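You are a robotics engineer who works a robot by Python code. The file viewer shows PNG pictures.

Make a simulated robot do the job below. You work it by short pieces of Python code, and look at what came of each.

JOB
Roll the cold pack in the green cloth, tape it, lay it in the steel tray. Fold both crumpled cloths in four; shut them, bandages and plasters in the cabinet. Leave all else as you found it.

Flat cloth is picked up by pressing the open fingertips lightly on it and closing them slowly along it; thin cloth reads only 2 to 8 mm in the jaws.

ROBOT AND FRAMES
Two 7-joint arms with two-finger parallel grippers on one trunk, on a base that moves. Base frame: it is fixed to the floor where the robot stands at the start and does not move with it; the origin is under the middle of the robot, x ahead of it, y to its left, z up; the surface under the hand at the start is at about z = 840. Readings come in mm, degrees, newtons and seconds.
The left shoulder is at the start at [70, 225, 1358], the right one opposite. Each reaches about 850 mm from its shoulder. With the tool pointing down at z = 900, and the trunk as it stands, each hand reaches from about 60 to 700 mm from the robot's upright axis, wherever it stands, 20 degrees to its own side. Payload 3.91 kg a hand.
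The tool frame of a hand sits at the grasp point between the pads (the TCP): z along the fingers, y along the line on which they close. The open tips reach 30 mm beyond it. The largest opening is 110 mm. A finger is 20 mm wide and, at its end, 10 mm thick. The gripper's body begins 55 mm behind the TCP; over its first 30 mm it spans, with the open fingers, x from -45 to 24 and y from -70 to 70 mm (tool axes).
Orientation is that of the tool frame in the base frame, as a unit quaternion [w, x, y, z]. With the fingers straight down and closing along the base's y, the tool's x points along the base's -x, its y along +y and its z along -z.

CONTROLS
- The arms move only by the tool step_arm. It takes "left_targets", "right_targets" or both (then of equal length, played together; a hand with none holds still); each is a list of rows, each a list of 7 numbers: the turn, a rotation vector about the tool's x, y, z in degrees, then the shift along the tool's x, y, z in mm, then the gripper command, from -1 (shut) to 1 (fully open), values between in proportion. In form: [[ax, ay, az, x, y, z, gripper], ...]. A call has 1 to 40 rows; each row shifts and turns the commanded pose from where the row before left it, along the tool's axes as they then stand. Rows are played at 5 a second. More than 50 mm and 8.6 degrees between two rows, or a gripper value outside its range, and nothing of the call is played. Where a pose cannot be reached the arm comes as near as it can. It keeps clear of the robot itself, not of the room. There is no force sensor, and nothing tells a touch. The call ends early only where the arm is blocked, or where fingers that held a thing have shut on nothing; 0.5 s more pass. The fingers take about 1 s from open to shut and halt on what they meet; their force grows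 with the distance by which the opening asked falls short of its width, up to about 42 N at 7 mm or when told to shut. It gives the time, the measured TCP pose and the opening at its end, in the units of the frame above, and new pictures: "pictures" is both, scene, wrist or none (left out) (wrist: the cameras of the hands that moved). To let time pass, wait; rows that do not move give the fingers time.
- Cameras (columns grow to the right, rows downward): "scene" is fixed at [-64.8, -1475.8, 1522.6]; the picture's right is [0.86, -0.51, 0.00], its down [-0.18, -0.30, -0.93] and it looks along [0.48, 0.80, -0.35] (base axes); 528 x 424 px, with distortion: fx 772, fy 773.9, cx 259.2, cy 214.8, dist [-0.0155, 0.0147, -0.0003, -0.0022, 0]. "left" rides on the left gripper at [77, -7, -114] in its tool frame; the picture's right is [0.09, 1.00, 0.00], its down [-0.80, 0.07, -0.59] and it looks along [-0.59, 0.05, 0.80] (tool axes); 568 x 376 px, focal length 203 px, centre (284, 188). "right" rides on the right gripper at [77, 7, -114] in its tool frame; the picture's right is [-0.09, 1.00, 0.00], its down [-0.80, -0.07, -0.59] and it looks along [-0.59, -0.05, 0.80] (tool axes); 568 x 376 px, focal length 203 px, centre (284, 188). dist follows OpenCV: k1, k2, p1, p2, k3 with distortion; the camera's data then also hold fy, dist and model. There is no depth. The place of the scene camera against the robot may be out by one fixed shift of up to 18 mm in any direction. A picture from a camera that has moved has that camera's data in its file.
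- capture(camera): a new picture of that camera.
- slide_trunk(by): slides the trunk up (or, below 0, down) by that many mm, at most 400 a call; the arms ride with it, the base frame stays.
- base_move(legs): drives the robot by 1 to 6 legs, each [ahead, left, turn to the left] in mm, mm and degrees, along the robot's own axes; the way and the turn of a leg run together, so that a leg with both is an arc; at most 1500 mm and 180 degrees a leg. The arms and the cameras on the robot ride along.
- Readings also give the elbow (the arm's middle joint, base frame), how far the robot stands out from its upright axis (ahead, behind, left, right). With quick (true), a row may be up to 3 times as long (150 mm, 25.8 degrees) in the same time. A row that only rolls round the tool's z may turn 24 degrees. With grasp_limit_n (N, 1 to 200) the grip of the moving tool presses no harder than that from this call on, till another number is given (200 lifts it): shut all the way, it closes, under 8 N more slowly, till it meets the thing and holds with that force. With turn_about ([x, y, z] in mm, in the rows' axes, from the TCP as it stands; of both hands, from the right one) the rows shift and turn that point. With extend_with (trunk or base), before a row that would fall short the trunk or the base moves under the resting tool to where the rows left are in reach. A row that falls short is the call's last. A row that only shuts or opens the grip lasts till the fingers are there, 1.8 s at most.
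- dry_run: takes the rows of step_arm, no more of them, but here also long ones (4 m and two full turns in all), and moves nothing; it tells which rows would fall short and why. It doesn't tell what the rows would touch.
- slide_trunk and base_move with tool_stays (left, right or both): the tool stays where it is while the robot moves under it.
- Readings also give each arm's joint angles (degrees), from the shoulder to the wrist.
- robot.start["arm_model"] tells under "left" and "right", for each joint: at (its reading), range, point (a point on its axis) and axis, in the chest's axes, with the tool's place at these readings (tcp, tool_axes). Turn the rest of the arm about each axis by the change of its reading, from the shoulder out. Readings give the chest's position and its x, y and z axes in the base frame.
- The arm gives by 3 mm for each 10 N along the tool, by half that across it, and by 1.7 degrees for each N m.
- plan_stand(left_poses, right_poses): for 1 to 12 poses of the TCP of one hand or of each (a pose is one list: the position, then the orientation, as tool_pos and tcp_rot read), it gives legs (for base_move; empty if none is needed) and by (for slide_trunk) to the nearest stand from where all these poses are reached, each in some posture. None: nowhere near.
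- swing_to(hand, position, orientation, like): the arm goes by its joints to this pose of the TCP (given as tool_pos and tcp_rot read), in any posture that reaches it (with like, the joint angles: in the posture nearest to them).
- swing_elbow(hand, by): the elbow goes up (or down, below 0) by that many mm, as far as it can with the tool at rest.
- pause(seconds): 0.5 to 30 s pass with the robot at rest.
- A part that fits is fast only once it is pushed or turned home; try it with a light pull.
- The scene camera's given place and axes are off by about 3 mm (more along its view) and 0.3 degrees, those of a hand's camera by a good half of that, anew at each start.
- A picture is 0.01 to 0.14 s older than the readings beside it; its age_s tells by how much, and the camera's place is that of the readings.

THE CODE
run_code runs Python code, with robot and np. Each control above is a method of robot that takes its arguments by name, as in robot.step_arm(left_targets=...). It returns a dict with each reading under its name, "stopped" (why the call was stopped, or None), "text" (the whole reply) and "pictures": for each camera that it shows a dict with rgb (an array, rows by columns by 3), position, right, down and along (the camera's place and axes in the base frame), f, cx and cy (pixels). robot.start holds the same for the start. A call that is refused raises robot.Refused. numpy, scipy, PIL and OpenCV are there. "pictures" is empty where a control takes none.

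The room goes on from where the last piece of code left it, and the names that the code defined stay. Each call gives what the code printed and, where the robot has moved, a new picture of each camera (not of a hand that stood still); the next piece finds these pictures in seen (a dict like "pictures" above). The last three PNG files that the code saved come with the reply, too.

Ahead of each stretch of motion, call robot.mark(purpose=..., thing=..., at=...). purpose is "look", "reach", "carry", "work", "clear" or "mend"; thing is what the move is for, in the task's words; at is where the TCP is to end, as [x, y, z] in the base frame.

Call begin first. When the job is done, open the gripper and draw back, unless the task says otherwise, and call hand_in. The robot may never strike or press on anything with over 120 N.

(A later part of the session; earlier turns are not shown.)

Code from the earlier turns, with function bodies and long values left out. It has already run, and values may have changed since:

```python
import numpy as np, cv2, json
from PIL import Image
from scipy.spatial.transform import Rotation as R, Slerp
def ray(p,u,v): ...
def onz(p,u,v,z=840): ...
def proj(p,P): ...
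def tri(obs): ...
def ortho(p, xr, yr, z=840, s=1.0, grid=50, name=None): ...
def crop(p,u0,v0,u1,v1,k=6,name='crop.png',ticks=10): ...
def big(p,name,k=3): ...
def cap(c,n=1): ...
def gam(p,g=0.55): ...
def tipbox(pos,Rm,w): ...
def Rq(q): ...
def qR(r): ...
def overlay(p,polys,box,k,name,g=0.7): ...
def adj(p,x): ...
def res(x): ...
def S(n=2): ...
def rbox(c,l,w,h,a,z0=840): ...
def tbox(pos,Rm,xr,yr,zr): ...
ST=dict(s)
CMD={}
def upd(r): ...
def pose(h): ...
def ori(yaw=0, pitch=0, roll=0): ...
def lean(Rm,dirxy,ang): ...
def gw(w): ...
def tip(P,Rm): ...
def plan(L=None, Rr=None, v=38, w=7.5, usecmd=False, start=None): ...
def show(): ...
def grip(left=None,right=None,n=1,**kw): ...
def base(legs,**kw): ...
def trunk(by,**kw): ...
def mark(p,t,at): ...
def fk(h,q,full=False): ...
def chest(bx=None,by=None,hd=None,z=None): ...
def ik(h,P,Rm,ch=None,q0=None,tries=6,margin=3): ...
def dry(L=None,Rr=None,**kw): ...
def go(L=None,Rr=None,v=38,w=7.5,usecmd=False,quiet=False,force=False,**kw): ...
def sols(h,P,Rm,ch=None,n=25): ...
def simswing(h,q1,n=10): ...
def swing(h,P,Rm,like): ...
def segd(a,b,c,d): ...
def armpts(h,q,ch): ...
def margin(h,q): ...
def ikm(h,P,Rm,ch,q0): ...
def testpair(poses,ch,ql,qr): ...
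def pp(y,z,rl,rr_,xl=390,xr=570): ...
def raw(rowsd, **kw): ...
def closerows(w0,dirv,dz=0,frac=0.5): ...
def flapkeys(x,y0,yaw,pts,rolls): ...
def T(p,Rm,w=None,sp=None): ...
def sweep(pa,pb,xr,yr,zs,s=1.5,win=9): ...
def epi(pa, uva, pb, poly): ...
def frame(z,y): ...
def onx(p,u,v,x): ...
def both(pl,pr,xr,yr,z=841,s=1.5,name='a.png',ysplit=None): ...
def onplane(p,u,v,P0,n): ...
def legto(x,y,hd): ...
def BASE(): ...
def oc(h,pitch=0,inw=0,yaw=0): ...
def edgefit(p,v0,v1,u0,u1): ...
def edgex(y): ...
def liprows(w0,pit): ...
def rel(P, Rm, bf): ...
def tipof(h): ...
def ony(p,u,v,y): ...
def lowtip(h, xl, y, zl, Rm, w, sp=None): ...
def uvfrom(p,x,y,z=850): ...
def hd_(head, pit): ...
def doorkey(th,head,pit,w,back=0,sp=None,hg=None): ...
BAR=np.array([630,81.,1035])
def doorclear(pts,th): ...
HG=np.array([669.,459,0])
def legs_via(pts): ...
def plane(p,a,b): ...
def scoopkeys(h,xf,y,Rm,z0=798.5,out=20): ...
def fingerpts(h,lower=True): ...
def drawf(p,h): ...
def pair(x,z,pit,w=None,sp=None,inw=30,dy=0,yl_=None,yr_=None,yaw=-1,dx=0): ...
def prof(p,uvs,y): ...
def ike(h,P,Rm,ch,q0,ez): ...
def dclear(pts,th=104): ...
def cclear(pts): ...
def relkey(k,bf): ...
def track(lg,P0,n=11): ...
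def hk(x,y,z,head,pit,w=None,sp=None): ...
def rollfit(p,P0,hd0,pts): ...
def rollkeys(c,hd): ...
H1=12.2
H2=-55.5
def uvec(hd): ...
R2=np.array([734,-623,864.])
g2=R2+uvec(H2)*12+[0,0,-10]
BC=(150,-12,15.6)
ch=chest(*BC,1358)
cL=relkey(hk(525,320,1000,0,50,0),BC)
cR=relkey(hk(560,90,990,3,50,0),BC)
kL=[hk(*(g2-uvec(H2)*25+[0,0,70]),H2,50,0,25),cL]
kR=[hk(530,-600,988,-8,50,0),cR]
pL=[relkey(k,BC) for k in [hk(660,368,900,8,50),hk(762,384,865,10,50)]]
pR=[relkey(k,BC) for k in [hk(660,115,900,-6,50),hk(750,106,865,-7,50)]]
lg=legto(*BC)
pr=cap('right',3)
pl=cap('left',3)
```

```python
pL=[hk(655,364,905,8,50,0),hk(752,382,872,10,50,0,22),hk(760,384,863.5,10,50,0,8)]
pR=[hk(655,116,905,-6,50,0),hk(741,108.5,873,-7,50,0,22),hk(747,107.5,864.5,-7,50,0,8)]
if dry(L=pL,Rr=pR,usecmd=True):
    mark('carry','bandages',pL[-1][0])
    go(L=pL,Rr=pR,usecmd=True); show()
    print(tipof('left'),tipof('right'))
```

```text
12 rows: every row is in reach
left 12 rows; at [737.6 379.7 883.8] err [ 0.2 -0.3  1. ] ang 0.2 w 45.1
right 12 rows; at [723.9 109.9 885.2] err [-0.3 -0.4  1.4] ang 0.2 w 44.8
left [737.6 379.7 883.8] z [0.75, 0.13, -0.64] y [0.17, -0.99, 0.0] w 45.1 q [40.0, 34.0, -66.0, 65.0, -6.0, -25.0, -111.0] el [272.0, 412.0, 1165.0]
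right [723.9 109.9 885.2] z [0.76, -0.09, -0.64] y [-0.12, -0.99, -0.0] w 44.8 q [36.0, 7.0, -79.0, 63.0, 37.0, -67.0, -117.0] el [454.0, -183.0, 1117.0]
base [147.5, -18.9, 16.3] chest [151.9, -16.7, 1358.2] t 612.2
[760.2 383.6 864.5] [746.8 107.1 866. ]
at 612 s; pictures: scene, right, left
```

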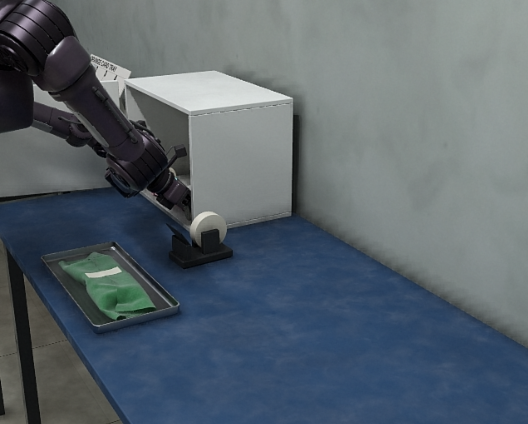

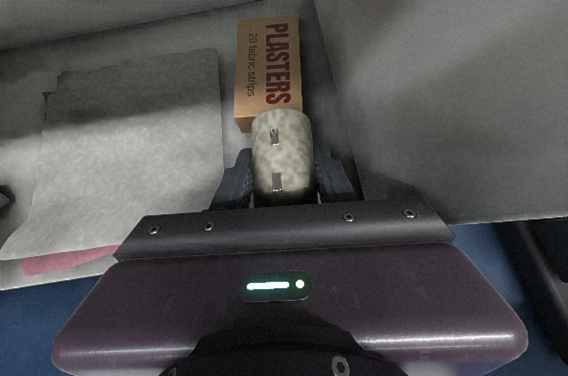

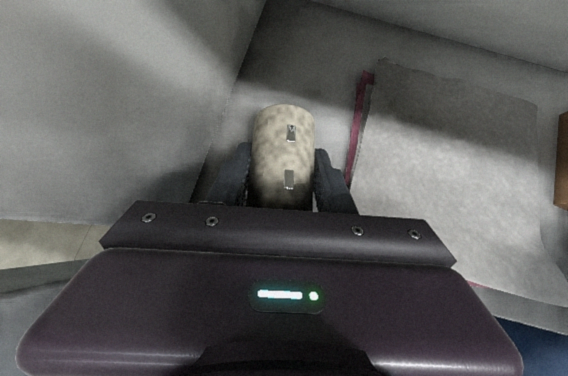

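```python
oL=[hk(735,379.5,885,10,50,57,14),hk(680,366,930,7,50,57,26),hk(600,350,1000,-5,50,50)]
oR=[hk(722,110.5,886,-7,50,57,14),hk(668,116,931,-6,50,57,26),hk(595,90,995,0,48,50)]
mark('clear','bandages',oL[-1][0])
grip(left=57,right=57,n=2)
go(L=oL,Rr=oR,usecmd=True); show()
pr=cap('right',3); pl=cap('left',3)
Image.fromarray(cv2.resize(pr['rgb'],None,fx=2.2,fy=2.2,interpolation=cv2.INTER_CUBIC)).save('b.png')
Image.fromarray(cv2.resize(pl['rgb'],None,fx=2.2,fy=2.2,interpolation=cv2.INTER_CUBIC)).save('c.png')
both(pl,pr,(640,940),(20,480),858,2.4,'a.png')
```

```text
grip 57.0 56.7 None
left 10 rows; at [ 577.1  351.2 1019.1] err [-0.  -0.8 -0.2] ang 0.4 w 51.8
right 10 rows; at [ 573.2   88.8 1015.2] err [ 0.5 -1.2  0.1] ang 0.2 w 50.8
left [ 577.1  351.2 1019.1] z [0.76, -0.06, -0.65] y [-0.08, -1.0, -0.0] w 51.8 q [31.0, 74.0, -60.0, 117.0, -15.0, -26.0, -102.0] el [129.0, 505.0, 1277.1]
right [ 573.2   88.8 1015.2] z [0.74, 0.0, -0.67] y [-0.0, -1.0, -0.0] w 50.8 q [63.0, 18.0, -115.0, 110.0, 56.0, -104.0, -112.0] el [543.0, -218.0, 1216.0]
base [147.5, -19.0, 16.3] chest [151.0, -16.7, 1357.4] t 616.3
at 616 s; pictures: scene, right, left, b.png, c.png, a.png
```

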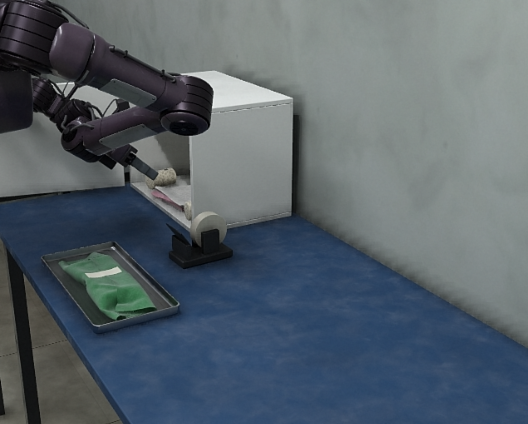

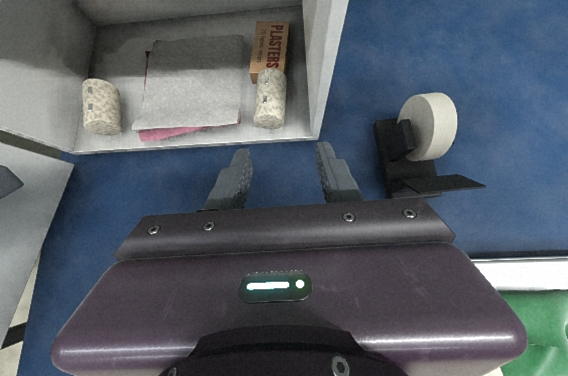

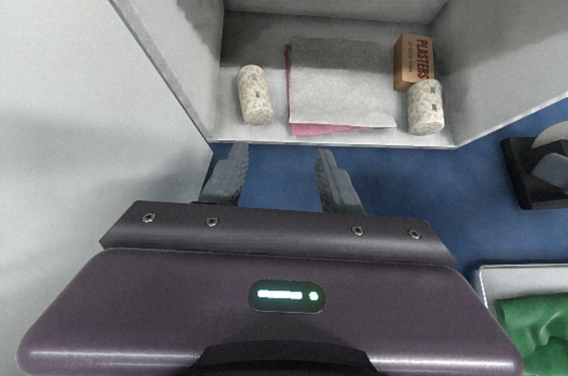

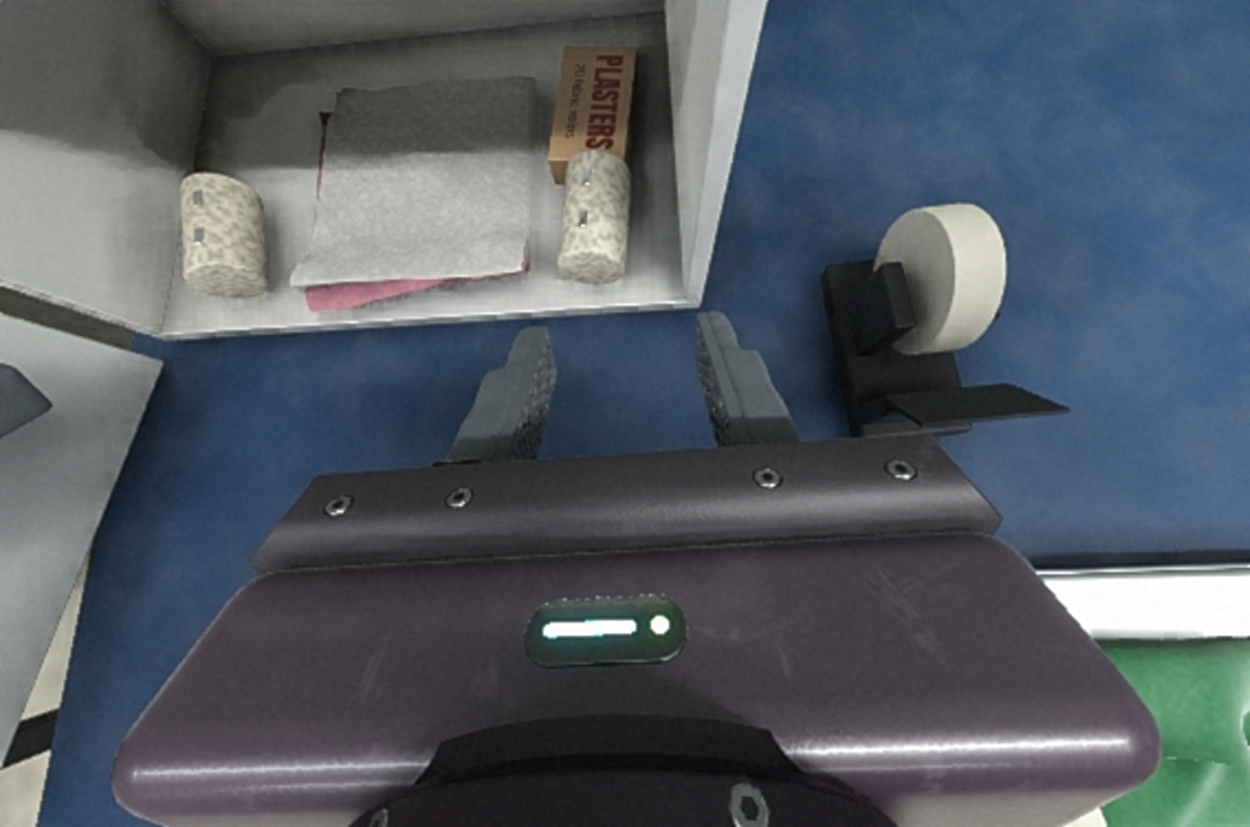

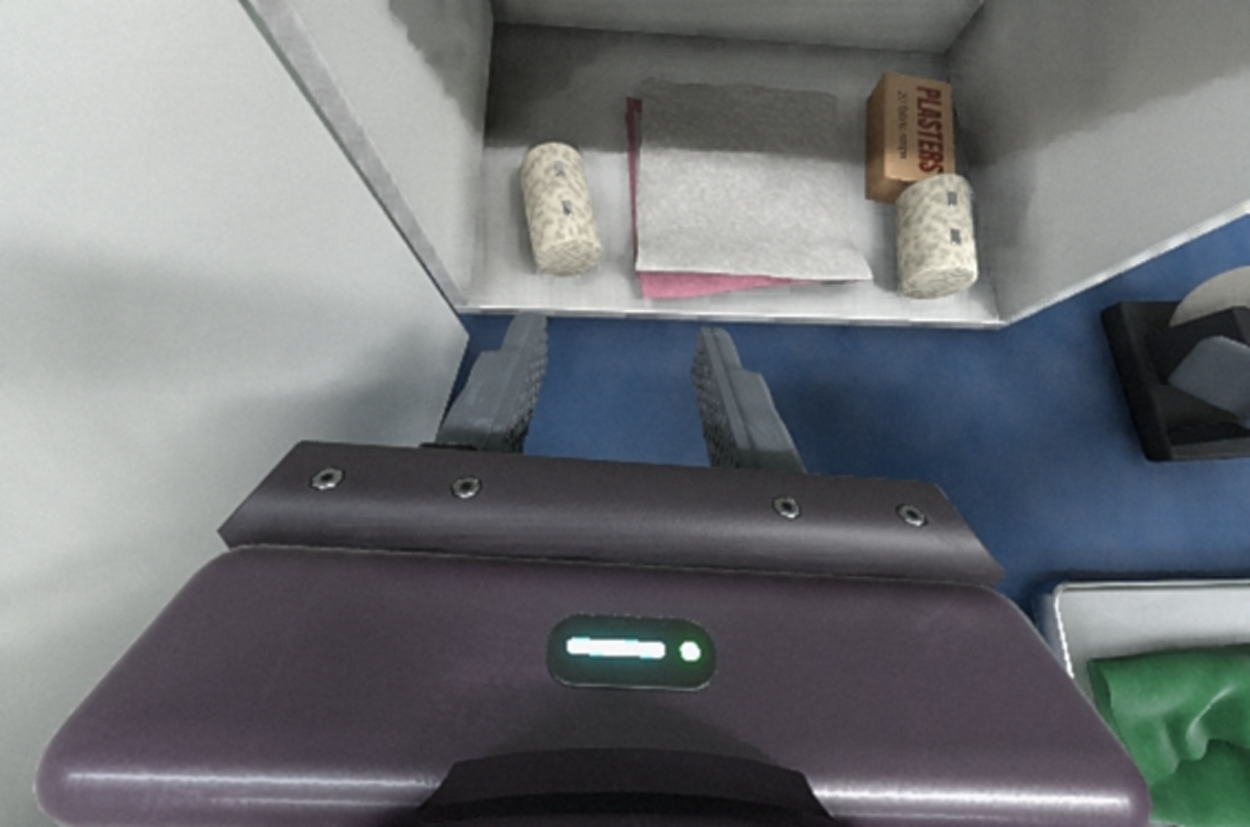

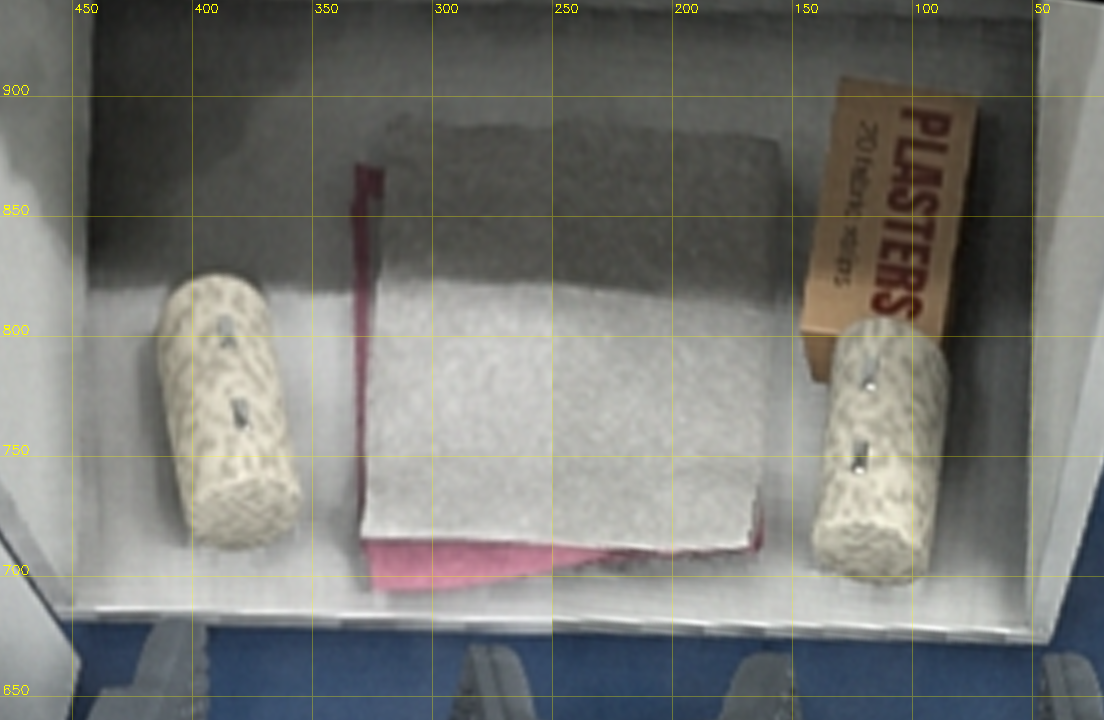

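```python
BD=(18,143,1.7)
b=R.from_euler('z',-104,degrees=True).apply(BAR-HG)+HG
oT=ori(89,15)
over=hk(345,565,1190,-52,45,44)
pre=[hk(300,628,1140,-54,46,44),T(b+[-20,34,20],hd_(-54,46),44),doorkey(104,-63,45,36)]
shut=[doorkey(t,h,45,0) for t,h in zip([98,85,70,55,40,25,10,0],[-68,-70,-63,-52,-40,-30,-19,-12])]
kL=[hk(490,390,1130,-25,47,46),relkey(over,BD)]
kR=[hk(570,-90,1010,-20,35,40),relkey(T([330,-240,985],oT,26),BD)]
print(kL[1][0],kR[1][0])
dry(L=kL,Rr=kR,usecmd=True)
rows,_=plan(kL+[relkey(k,BD) for k in pre+shut],None,v=48,w=8.3,usecmd=True); print(len(rows['left'])); print(robot.dry_run(left_targets=rows['left'][:40])['text'])
```

```text
[ 340.7  484.7 1211.2] [ 538.5 -312.9 1014. ]
15 rows: every row is in reach
29
left hand would fall short: row 20, 21, 22, 23, 24, 25, 26, 27 (row 20: joint 4 at its end (1 is at the shoulder); short by 47.0 mm and 5.0 degrees; another posture of the arm reaches the last pose; with extend_with the robot looks for a place from which the rows are in reach)
at 616 s; pictures: scene
```

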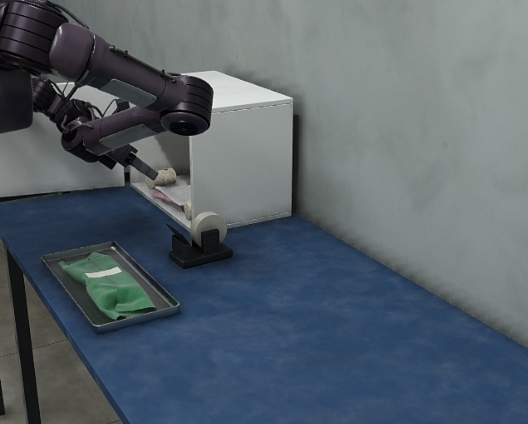

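```python
for BD,hs_ in [((-70,143,1.7),[-62,-62,-56,-47,-37,-28,-19,-12]),((-110,143,1.7),[-58,-55,-50,-42,-34,-26,-18,-12]),((-90,100,1.7),[-58,-55,-50,-42,-34,-26,-18,-12])]:
    pre=[hk(300,628,1140,-54,46,44),T(b+[-20,34,20],hd_(-54,46),44),doorkey(104,-58,45,36)]
    shut=[doorkey(t,h,45,0) for t,h in zip([98,85,70,55,40,25,10,0],hs_)]
    kL=[hk(520,385,1130,-25,47,46),relkey(over,BD)]
    rows,_=plan(kL+[relkey(k,BD) for k in pre+shut],None,v=48,w=8.3,usecmd=True); print(BD,kL[1][0],len(rows['left']),robot.dry_run(left_targets=rows['left'][:40])['text'])
```

```text
(-70, 143, 1.7) [ 425.9  506.9 1211.2] 29 every row is in reach
(-110, 143, 1.7) [ 464.6  516.9 1211.2] 29 every row is in reach
(-90, 100, 1.7) [ 434.4  553.5 1211.2] 29 every row is in reach
at 616 s; pictures: scene
```

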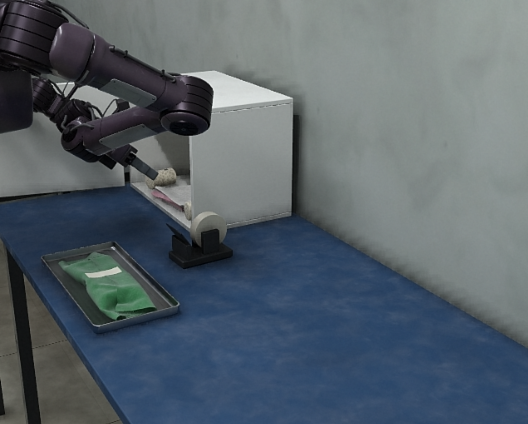

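```python
BD=(-90,130,1.7)
kL=[hk(560,360,1090,-14,48,48),hk(500,420,1180,-28,46,46),relkey(over,BD)]
kR=[hk(590,0,1010,-15,42,45),hk(610,-130,1010,-45,28,35),relkey(T([325,-236,985],oT,24),BD)]
print(kL[-1][0],kR[-1][0])
if dry(L=kL,Rr=kR,usecmd=True):
    mark('reach','cabinet door',over[0])
    go(L=kL,Rr=kR,usecmd=True); show()
    lg=legto(*BD); track(lg,np.array([tipof('left'),tipof('right'),ST['left_elbow']]),5)
```

```text
[ 442.   524.5 1211.2] [ 633.8 -270.5 1014. ]
14 rows: every row is in reach
left 14 rows; at [ 442.2  524.1 1211.4] err [ 0.2 -0.4  0.2] ang 0.4 w 45.8
right 14 rows; at [ 633.7 -271.6 1013.1] err [-0.1 -1.1 -0.9] ang 0.2 w 24.1
left [ 442.2  524.1 1211.4] z [0.56, -0.43, -0.7] y [-0.61, -0.8, 0.0] w 45.8 q [36.0, 112.0, -44.0, 105.0, -39.0, 47.0, -119.0] el [27.0, 474.0, 1448.0]
right [ 633.7 -271.6 1013.1] z [0.25, 0.07, -0.97] y [-0.94, -0.22, -0.26] w 24.1 q [-7.0, 13.0, 10.0, 120.0, 60.0, -108.0, -151.0] el [282.0, -291.0, 1066.0]
base [147.5, -19.0, 16.3] chest [149.9, -17.4, 1357.3] t 619.7
[[459.0, 511.0], [641.0, -270.0], [27.0, 474.0]]
[[429.0, 522.0], [561.0, -269.0], [-4.0, 512.0]]
[[400.0, 534.0], [482.0, -263.0], [-33.0, 552.0]]
[[372.0, 548.0], [403.0, -253.0], [-59.0, 594.0]]
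[[345.0, 564.0], [325.0, -237.0], [-82.0, 637.0]]
at 620 s; pictures: scene, right, left
```

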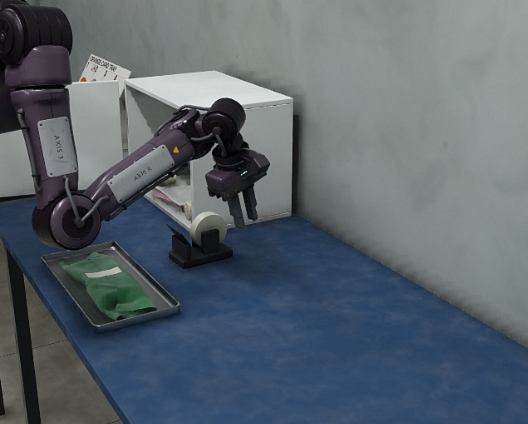

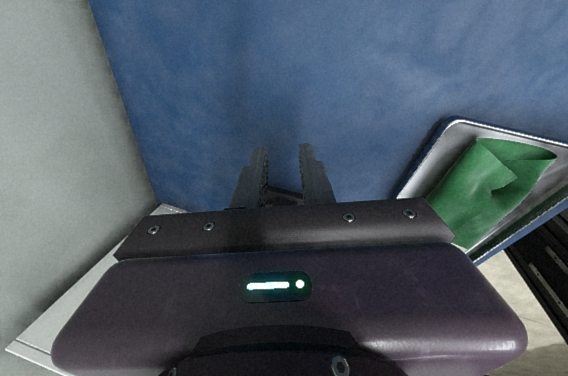

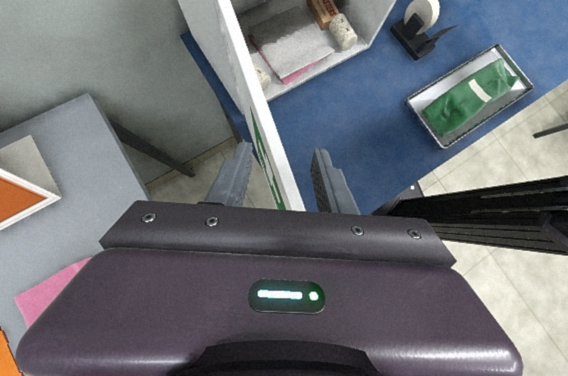

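```python
base([lg]); CMD['left']=pose('left'); CMD['right']=pose('right')
pre=[hk(300,628,1140,-54,46,44),T(b+[-20,34,20],hd_(-54,46),44)]
hs_=[-60,-58,-53,-45,-36,-27,-19,-12]
shut=[doorkey(t,h,45,0) for t,h in zip([98,85,70,55,40,25,10,0],hs_)]
if dry(L=pre+[doorkey(104,-58,45,36)]+shut,usecmd=True):
    go(L=pre,usecmd=True); show()
    pl=cap('left',3); q=dict(pl); q['rgb']=pl['rgb'].copy()
    for z in range(975,1090,10):
        uv=proj(pl,[b[0],b[1],z]); q['rgb'][int(round(uv[1])),int(round(uv[0]))]=[255,0,0]
    crop(q,220,20,380,220,5,'a.png')
```

```text
None
left [ 325.7  582.  1211.5] z [0.45, -0.55, -0.7] y [-0.78, -0.63, -0.0] w 45.8 q [36.0, 113.0, -44.0, 105.0, -39.0, 46.0, -120.0] el [-88.0, 632.0, 1449.0]
right [ 321.3 -236.2 1014. ] z [0.26, 0.0, -0.97] y [-0.97, 0.01, -0.26] w 24.1 q [-7.0, 13.0, 10.0, 120.0, 60.0, -108.0, -150.0] el [-24.0, -172.0, 1066.0]
base [-90.4, 122.9, 2.1] chest [-87.5, 126.5, 1357.3] t 622.2
26 rows: every row is in reach
left 6 rows; at [ 280.   639.2 1075.6] err [ 1.  -0.5 -0.2] ang 0.2 w 45.8
left [ 280.   639.2 1075.6] z [0.42, -0.58, -0.7] y [-0.81, -0.59, -0.0] w 45.8 q [30.0, 107.0, -65.0, 94.0, -24.0, 50.0, -134.0] el [-68.0, 643.0, 1422.0]
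right [ 322.2 -237.  1013.3] z [0.26, 0.0, -0.97] y [-0.97, 0.01, -0.26] w 24.1 q [-7.0, 13.0, 10.0, 120.0, 60.0, -108.0, -151.0] el [-24.0, -171.0, 1066.0]
base [-90.4, 122.9, 2.1] chest [-86.3, 125.7, 1357.3] t 623.9
at 624 s; pictures: scene, right, left, a.png
```

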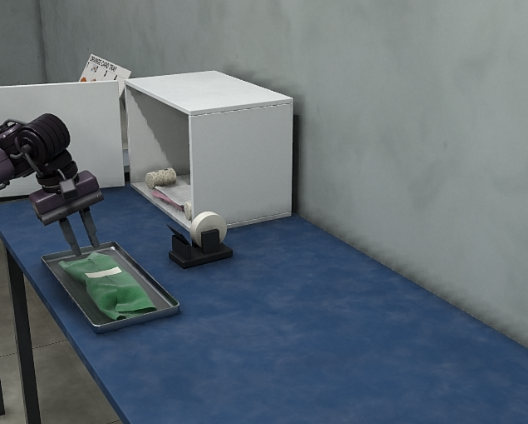

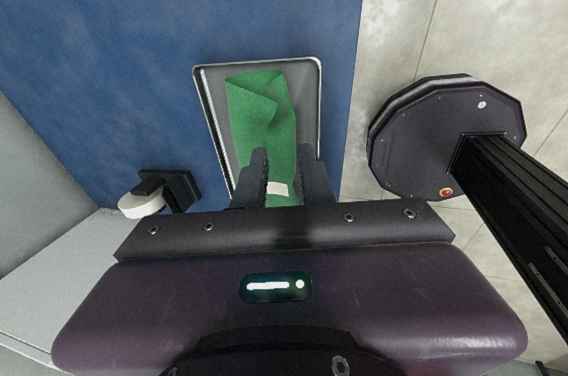

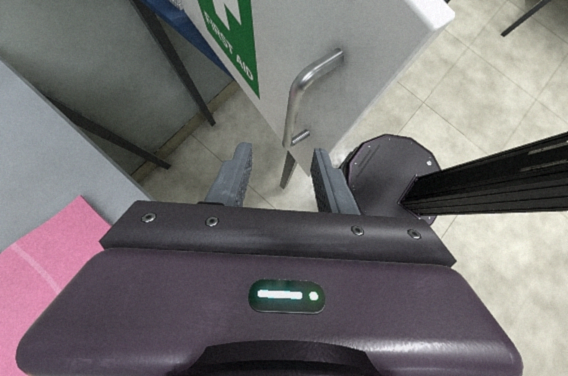

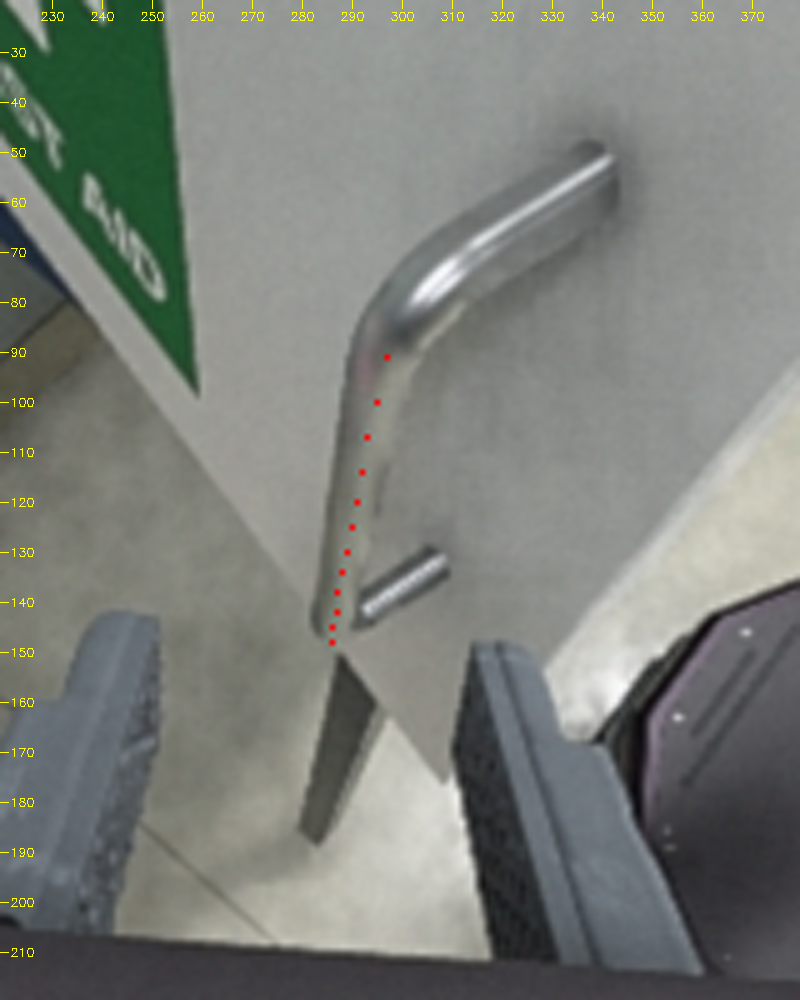

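```python
k0=doorkey(104,-61,45,24,sp=18)
go(L=[k0],usecmd=True)
grip(left=0,grasp_limit_n=25)
shut=[doorkey(t,h,45,0) for t,h in zip([98,85,70,55,40,25,12],hs_)]+[doorkey(4,-15,45,0,sp=20)]
mark('work','cabinet door',doorkey(0,-12,45,0)[0])
if ST['left_grip_width']>7:
    go(L=shut,usecmd=True,v=34); show()
```

```text
left 5 rows; at [ 307.9  595.9 1055.8] err [ 0.7 -0.4 -0.4] ang 0.2 w 27.6
grip 9.8 24.1 None
left 22 rows; at [ 595.3   85.6 1056.1] err [ 0.5 -1.4 -0.1] ang 0.4 w 9.8
left [ 595.3   85.6 1056.1] z [0.68, -0.18, -0.71] y [-0.25, -0.97, -0.0] w 9.8 q [60.0, 8.0, -65.0, 66.0, -35.0, -49.0, -96.0] el [234.0, 385.0, 1215.0]
right [ 322.6 -238.1 1012.7] z [0.26, 0.0, -0.97] y [-0.97, 0.01, -0.26] w 24.1 q [-8.0, 13.0, 10.0, 120.0, 60.0, -108.0, -151.0] el [-26.0, -171.0, 1067.1]
base [-90.4, 123.0, 2.1] chest [-83.7, 123.8, 1357.6] t 631.2
at 631 s; pictures: scene, left
```

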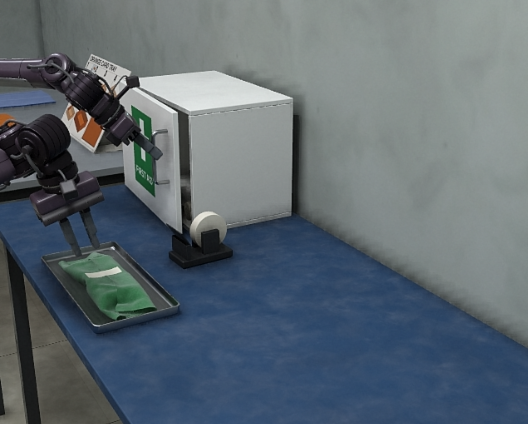

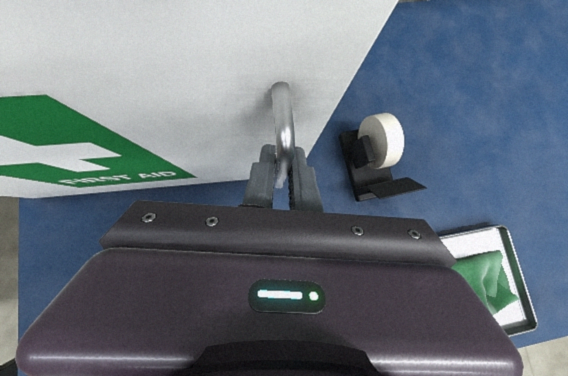

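```python
go(L=[doorkey(-0.5,-12,45,0,sp=8)],usecmd=True,grasp_limit_n=40); show()
pl=cap('left',3); ps=S(4); crop(ps,105,60,305,260,5,'a.png')
print('door bottom edge',[onz(pl,*uv,847).round(1) for uv in [(60,197),(200,182)]])
crop(pl,0,60,420,220,3,'b.png')
```

```text
left 5 rows; at [ 619.4   81.6 1056.1] err [-4.9 -1.  -0.1] ang 0.3 w 9.8
left [ 619.4   81.6 1056.1] z [0.69, -0.15, -0.71] y [-0.21, -0.98, 0.0] w 9.8 q [63.0, 2.0, -66.0, 56.0, -33.0, -46.0, -98.0] el [242.0, 358.0, 1227.0]
right [ 319.9 -237.2 1014. ] z [0.26, 0.0, -0.97] y [-0.97, 0.01, -0.26] w 24.1 q [-8.0, 13.0, 10.0, 120.0, 60.0, -108.0, -151.0] el [-26.0, -171.0, 1067.1]
base [-90.7, 123.0, 2.1] chest [-88.0, 124.7, 1357.6] t 632.5
door bottom edge [array([676.8, 422.1, 847. ]), array([670.9, 203.7, 847. ])]
at 632 s; pictures: scene, left, a.png, b.png
```

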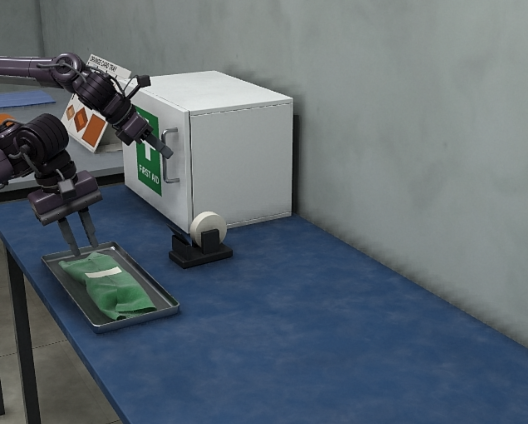

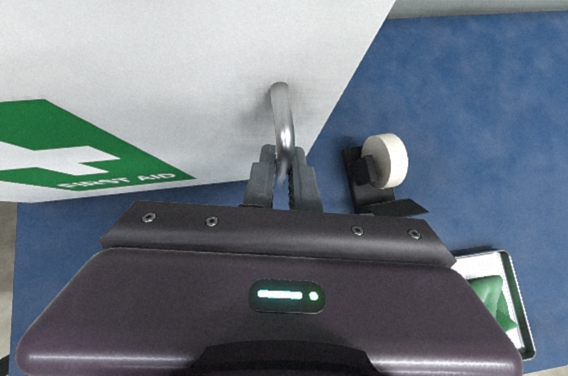

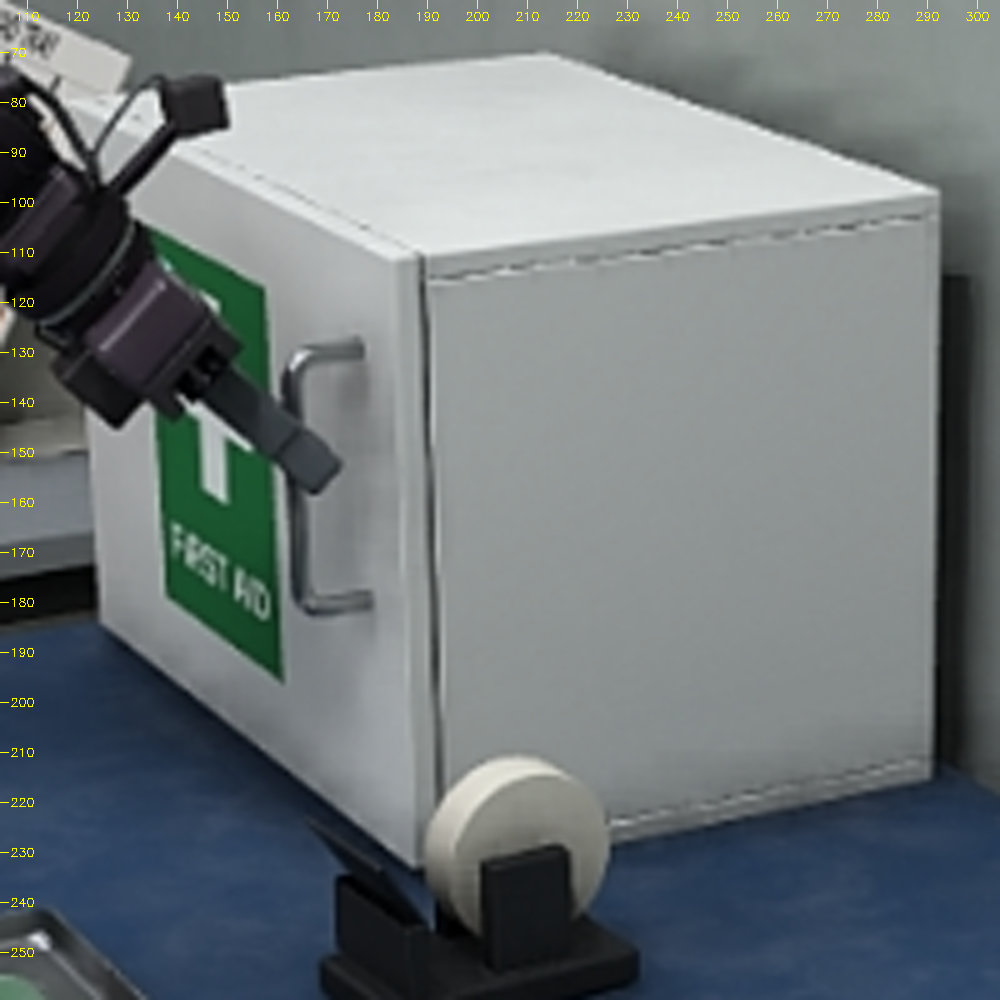

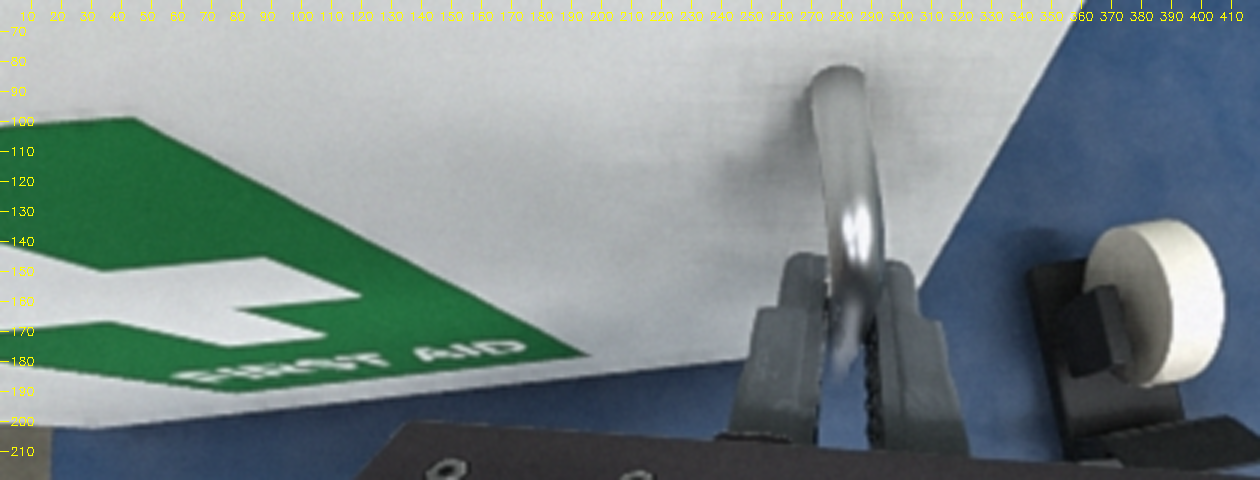

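```python
p0=robot.start['pictures']['scene']; ps=S(8)
a=cv2.resize(p0['rgb'][100:240,150:210],None,fx=8,fy=8,interpolation=cv2.INTER_CUBIC); c=cv2.resize(ps['rgb'][100:240,150:210],None,fx=8,fy=8,interpolation=cv2.INTER_CUBIC)
Image.fromarray(np.concatenate([a,c],1)).save('a.png')
for nm,p in(('start',p0),('now',ps)):
    g_=p['rgb'].astype(float).mean(2)
    print(nm,'gap',g_[120:135,183:195].mean(0).round()); print(nm,'gap2',g_[190:205,185:197].mean(0).round()); print(nm,'bar',g_[164:176,158:170].mean(0).round())
```

```text
start gap [180. 171. 158. 157. 159. 158.  97.  85. 166. 156. 155. 156.]
start gap2 [146. 152. 141. 139. 140. 144. 100.  79. 147. 136. 138. 139.]
start bar [48. 46. 44. 48. 49. 49. 47. 45. 47. 52. 53. 48.]
now gap [172. 169. 159. 158. 159. 158.  96.  81. 167. 156. 155. 156.]
now gap2 [163. 169. 149. 147. 147. 151. 103.  80. 158. 142. 143. 144.]
now bar [ 47.  44. 103. 150. 139.  53.  61.  63.  94. 134. 131. 130.]
at 632 s; pictures: a.png
```

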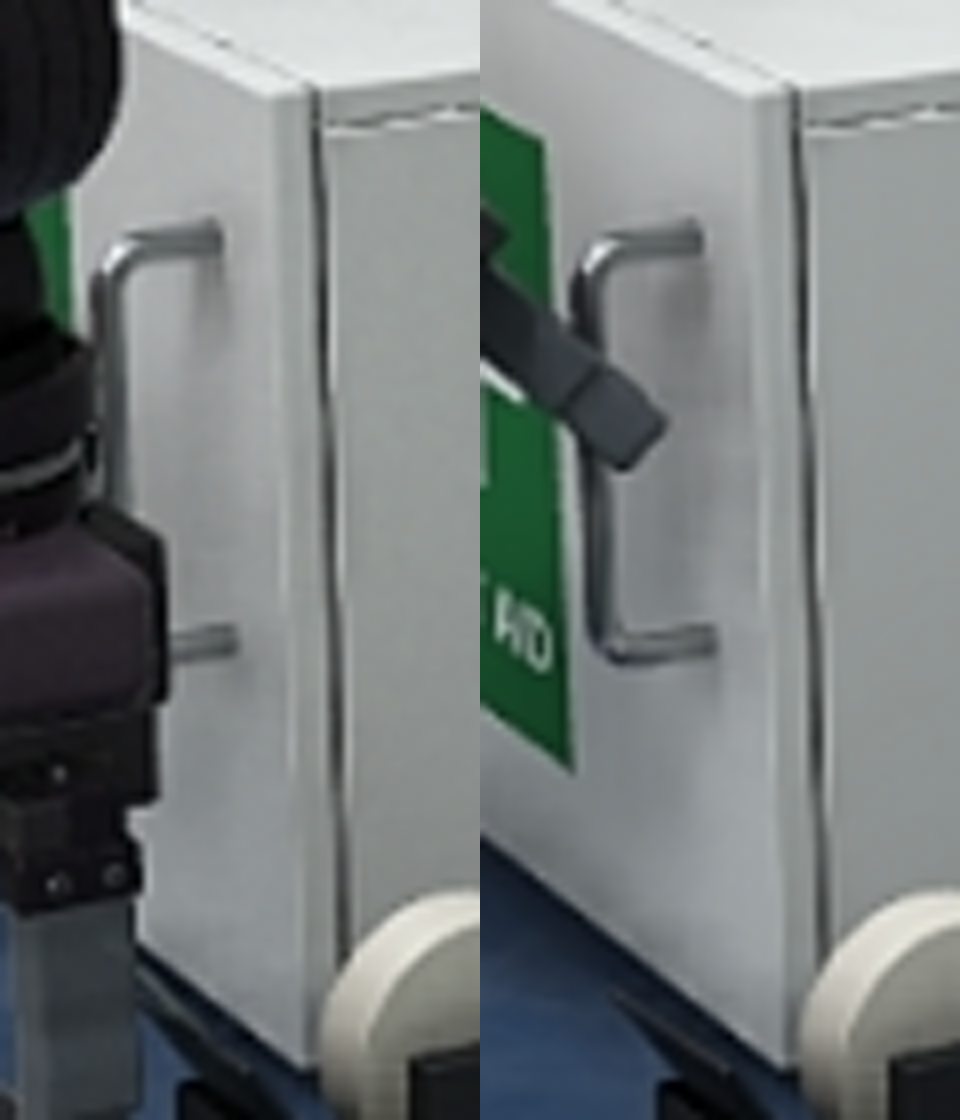

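```python
pr=cap('right',3)
ortho(pr,(280,520),(-330,-130),859,4,20,'a.png')
for nm,uv in [('near right',(92.5,325)),('far right',(179,302.5)),('far left',(113,242)),('near left',(41.5,257))]: print(nm,onz(ps,*uv,859))
crop(ps,30,225,190,340,7,'b.png')
q=dict(p0); crop(q,30,150,200,290,6,'c.png')
```

```text
near right [ 312.8 -286.   859. ]
far right [ 481.6 -288.5  859. ]
far left [483.2  54.8 859. ]
near left [322.5  57.3 859. ]
at 632 s; pictures: a.png, b.png, c.png
```

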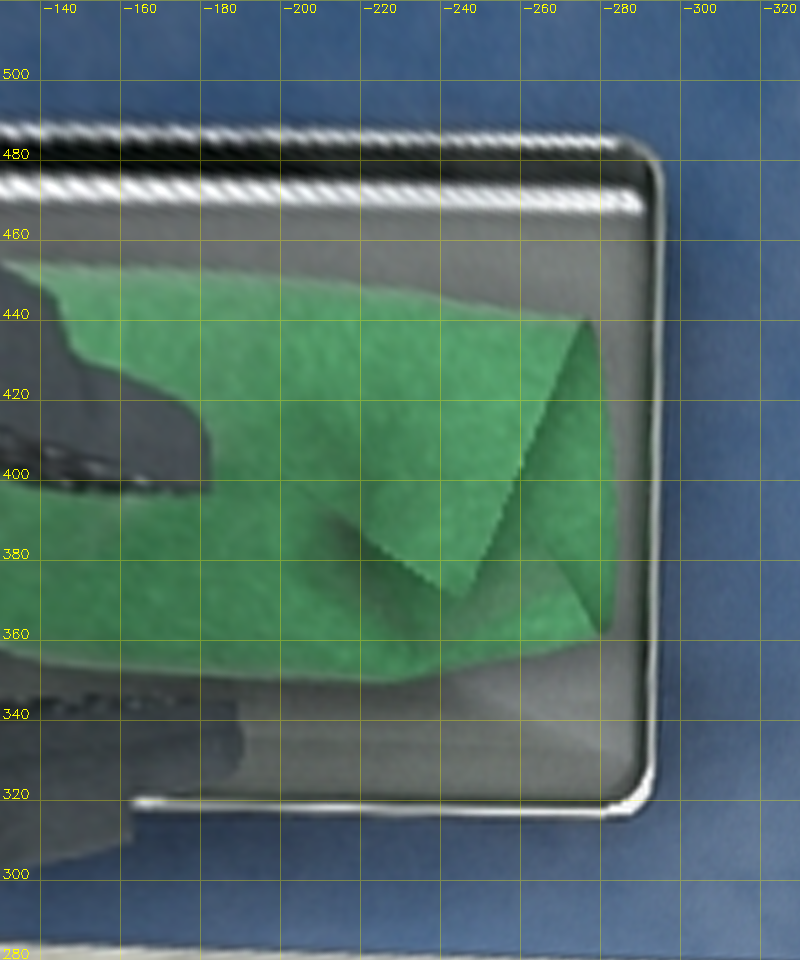

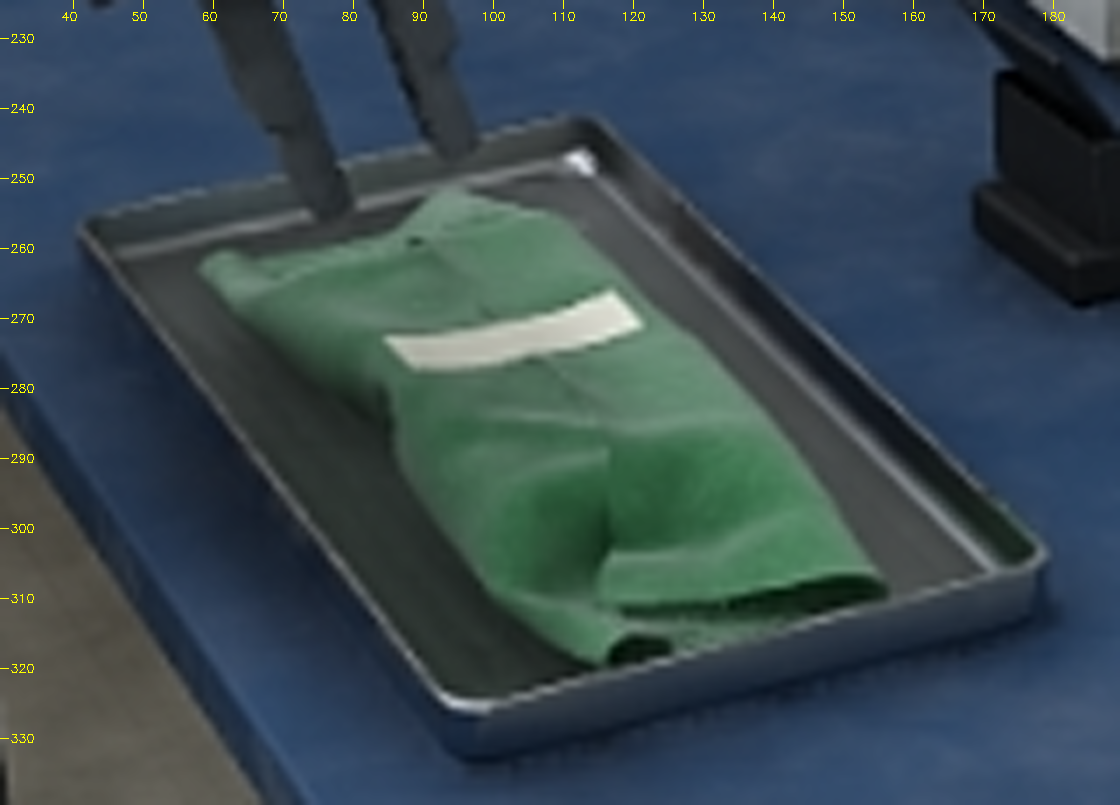

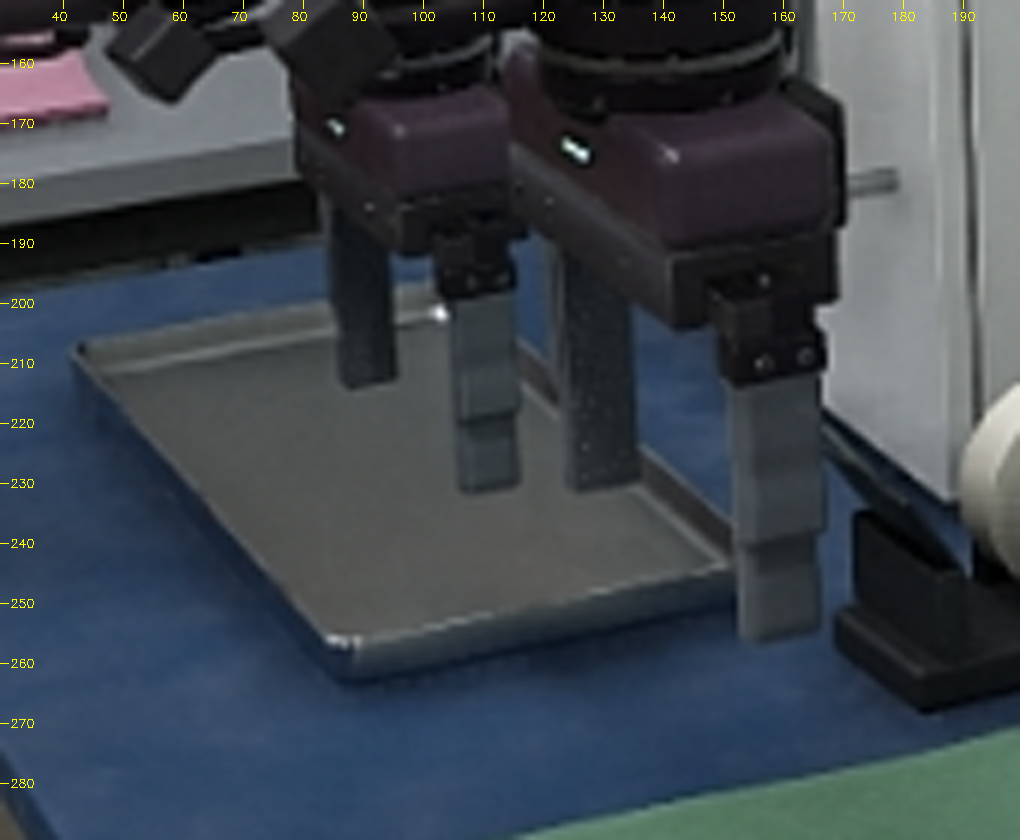

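```python
mark('clear','cabinet door',[500,250,1110])
go(L=[doorkey(0.2,-12,45,0,sp=8)],usecmd=True,quiet=True); grip(left=34)
kL=[doorkey(0.2,-12,45,40,back=55),hk(520,200,1090,-18,45,60),hk(450,330,1090,-22,45,70)]
kR=[T([320,-234,930],oT,22),T([316.5,-233,875],oT,22,24),T([318.5,-233,850.5],oT,22,12)]
sl=[T([335,-150,850.5],oT,0,24),T([362,-35,850.5],oT,0,26),T([376,35,850.5],oT,0,22),T([408.5,72,850.5],oT,0,16)]
if dry(L=kL,Rr=kR,usecmd=True) and dry(Rr=kR+sl,usecmd=True):
    mark('reach','steel tray',kR[-1][0])
    go(L=kL,Rr=kR,usecmd=True)
    grip(right=0,grasp_limit_n=35); show()
```

```text
grip 33.9 24.1 None
11 rows: right hand would fall short: row 5, 6, 8, 9, 10 (row 5: the arm would meet the robot's body; short by 12.0 mm and 0.0 degrees; another posture of the arm reaches the last pose; with extend_with the robot looks for a place from which the rows are in reach)
at 634 s; pictures: scene, left
```

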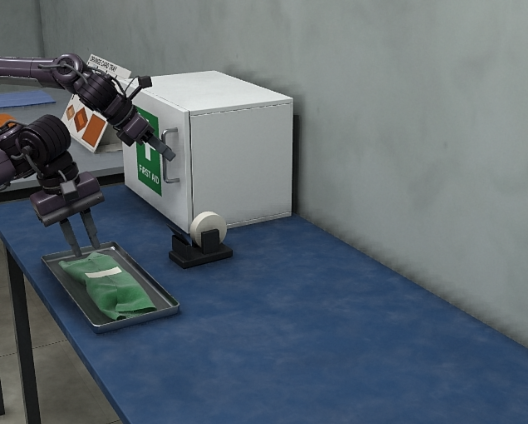

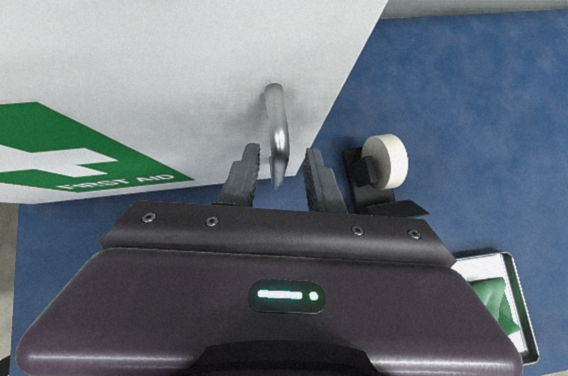

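```python
for nm,Rm in [('p15',oT),('p22',ori(89,22)),('p8',ori(89,8)),('roll+12',ori(89,15,12)),('roll+20',ori(89,15,20))]:
    kR=[T([320,-234,930],Rm,22),T([316.5,-233,875],Rm,22,24),T([318.5,-233,850.5],Rm,22,12)]
    sl=[T([335,-150,850.5],Rm,0,24),T([362,-35,850.5],Rm,0,26),T([376,35,850.5],Rm,0,22),T([408.5,72,850.5],Rm,0,16)]
    print(nm,end=' '); dry(Rr=kR+sl,usecmd=True)
```

```text
p15 22 rows: right hand would fall short: row 4, 5, 6 (row 4: the arm would meet the robot's body; short by 12.0 mm and 0.0 degrees; another posture of the arm reaches the last pose; with extend_with the robot looks for a place from which the rows are in reach)
p22 22 rows: right hand would fall short: row 2, 3, 4, 5, 6 (row 2: the arm would meet the robot's body; short by 11.0 mm and 1.0 degrees; another posture of the arm reaches the last pose; with extend_with the robot looks for a place from which the rows are in reach)
p8 22 rows: every row is in reach
roll+12 22 rows: right hand would fall short: row 4, 5, 6, 7, 8, 9, 10, 11, 12, 13, 14, 15, 16, 17, 18 (row 4: the arm would meet the robot's body; short by 9.0 mm and 0.0 degrees; another posture of the arm reaches the last pose; with extend_with the robot looks for a place from which the rows are in reach)
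roll+20 23 rows: right hand would fall short: row 5, 6, 7, 8, 9, 10, 11, 12, 13, 14, 15, 16, 17, 18, 19, 20, 21 (row 5: the arm would meet the robot's body; short by 7.0 mm and 0.0 degrees; another posture of the arm reaches the last pose; with extend_with the robot looks for a place from which the rows are in reach)
at 634 s; pictures: scene
```

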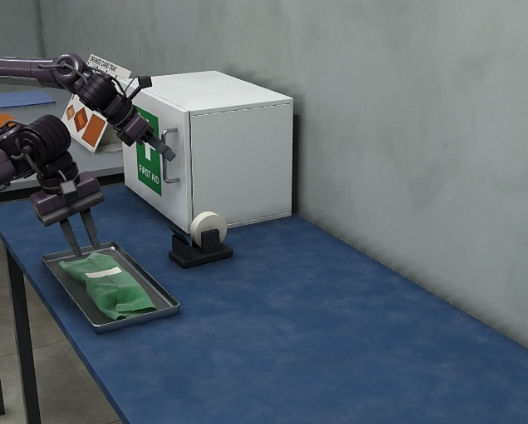

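```python
oT8=ori(89,8)
kR=[T([318,-234,930],oT8,22),T([316,-233,875],oT8,22,24),T([319.5,-233,850.5],oT8,22,12)]
if dry(L=kL,Rr=kR,usecmd=True):
    mark('reach','steel tray',kR[-1][0])
    go(L=kL,Rr=kR,usecmd=True)
    grip(right=0,grasp_limit_n=35); show(); print(tipof('right'))
```

```text
11 rows: every row is in reach
left 11 rows; at [ 431.2  336.2 1110.6] err [ 0.9 -1.7 -0.6] ang 0.3 w 71.0
right 11 rows; at [ 315.9 -234.   879.3] err [ 0.6 -1.  -0.9] ang 0.3 w 21.0
grip 71.0 3.8 None
left [ 431.1  336.4 1110.8] z [0.65, -0.27, -0.71] y [-0.38, -0.92, -0.0] w 71.0 q [32.0, 61.0, -34.0, 121.0, -56.0, -32.0, -88.0] el [57.0, 612.0, 1233.0]
right [ 315.8 -233.7  879.2] z [0.13, -0.0, -0.99] y [-0.99, 0.01, -0.13] w 3.8 q [-5.0, -6.0, 21.0, 102.0, 42.0, -88.0, -151.0] el [-17.0, -75.0, 1058.0]
base [-90.4, 123.0, 2.1] chest [-85.1, 125.2, 1357.4] t 638.3
[ 319.7 -233.8  849.4]
at 638 s; pictures: scene, right, left
```

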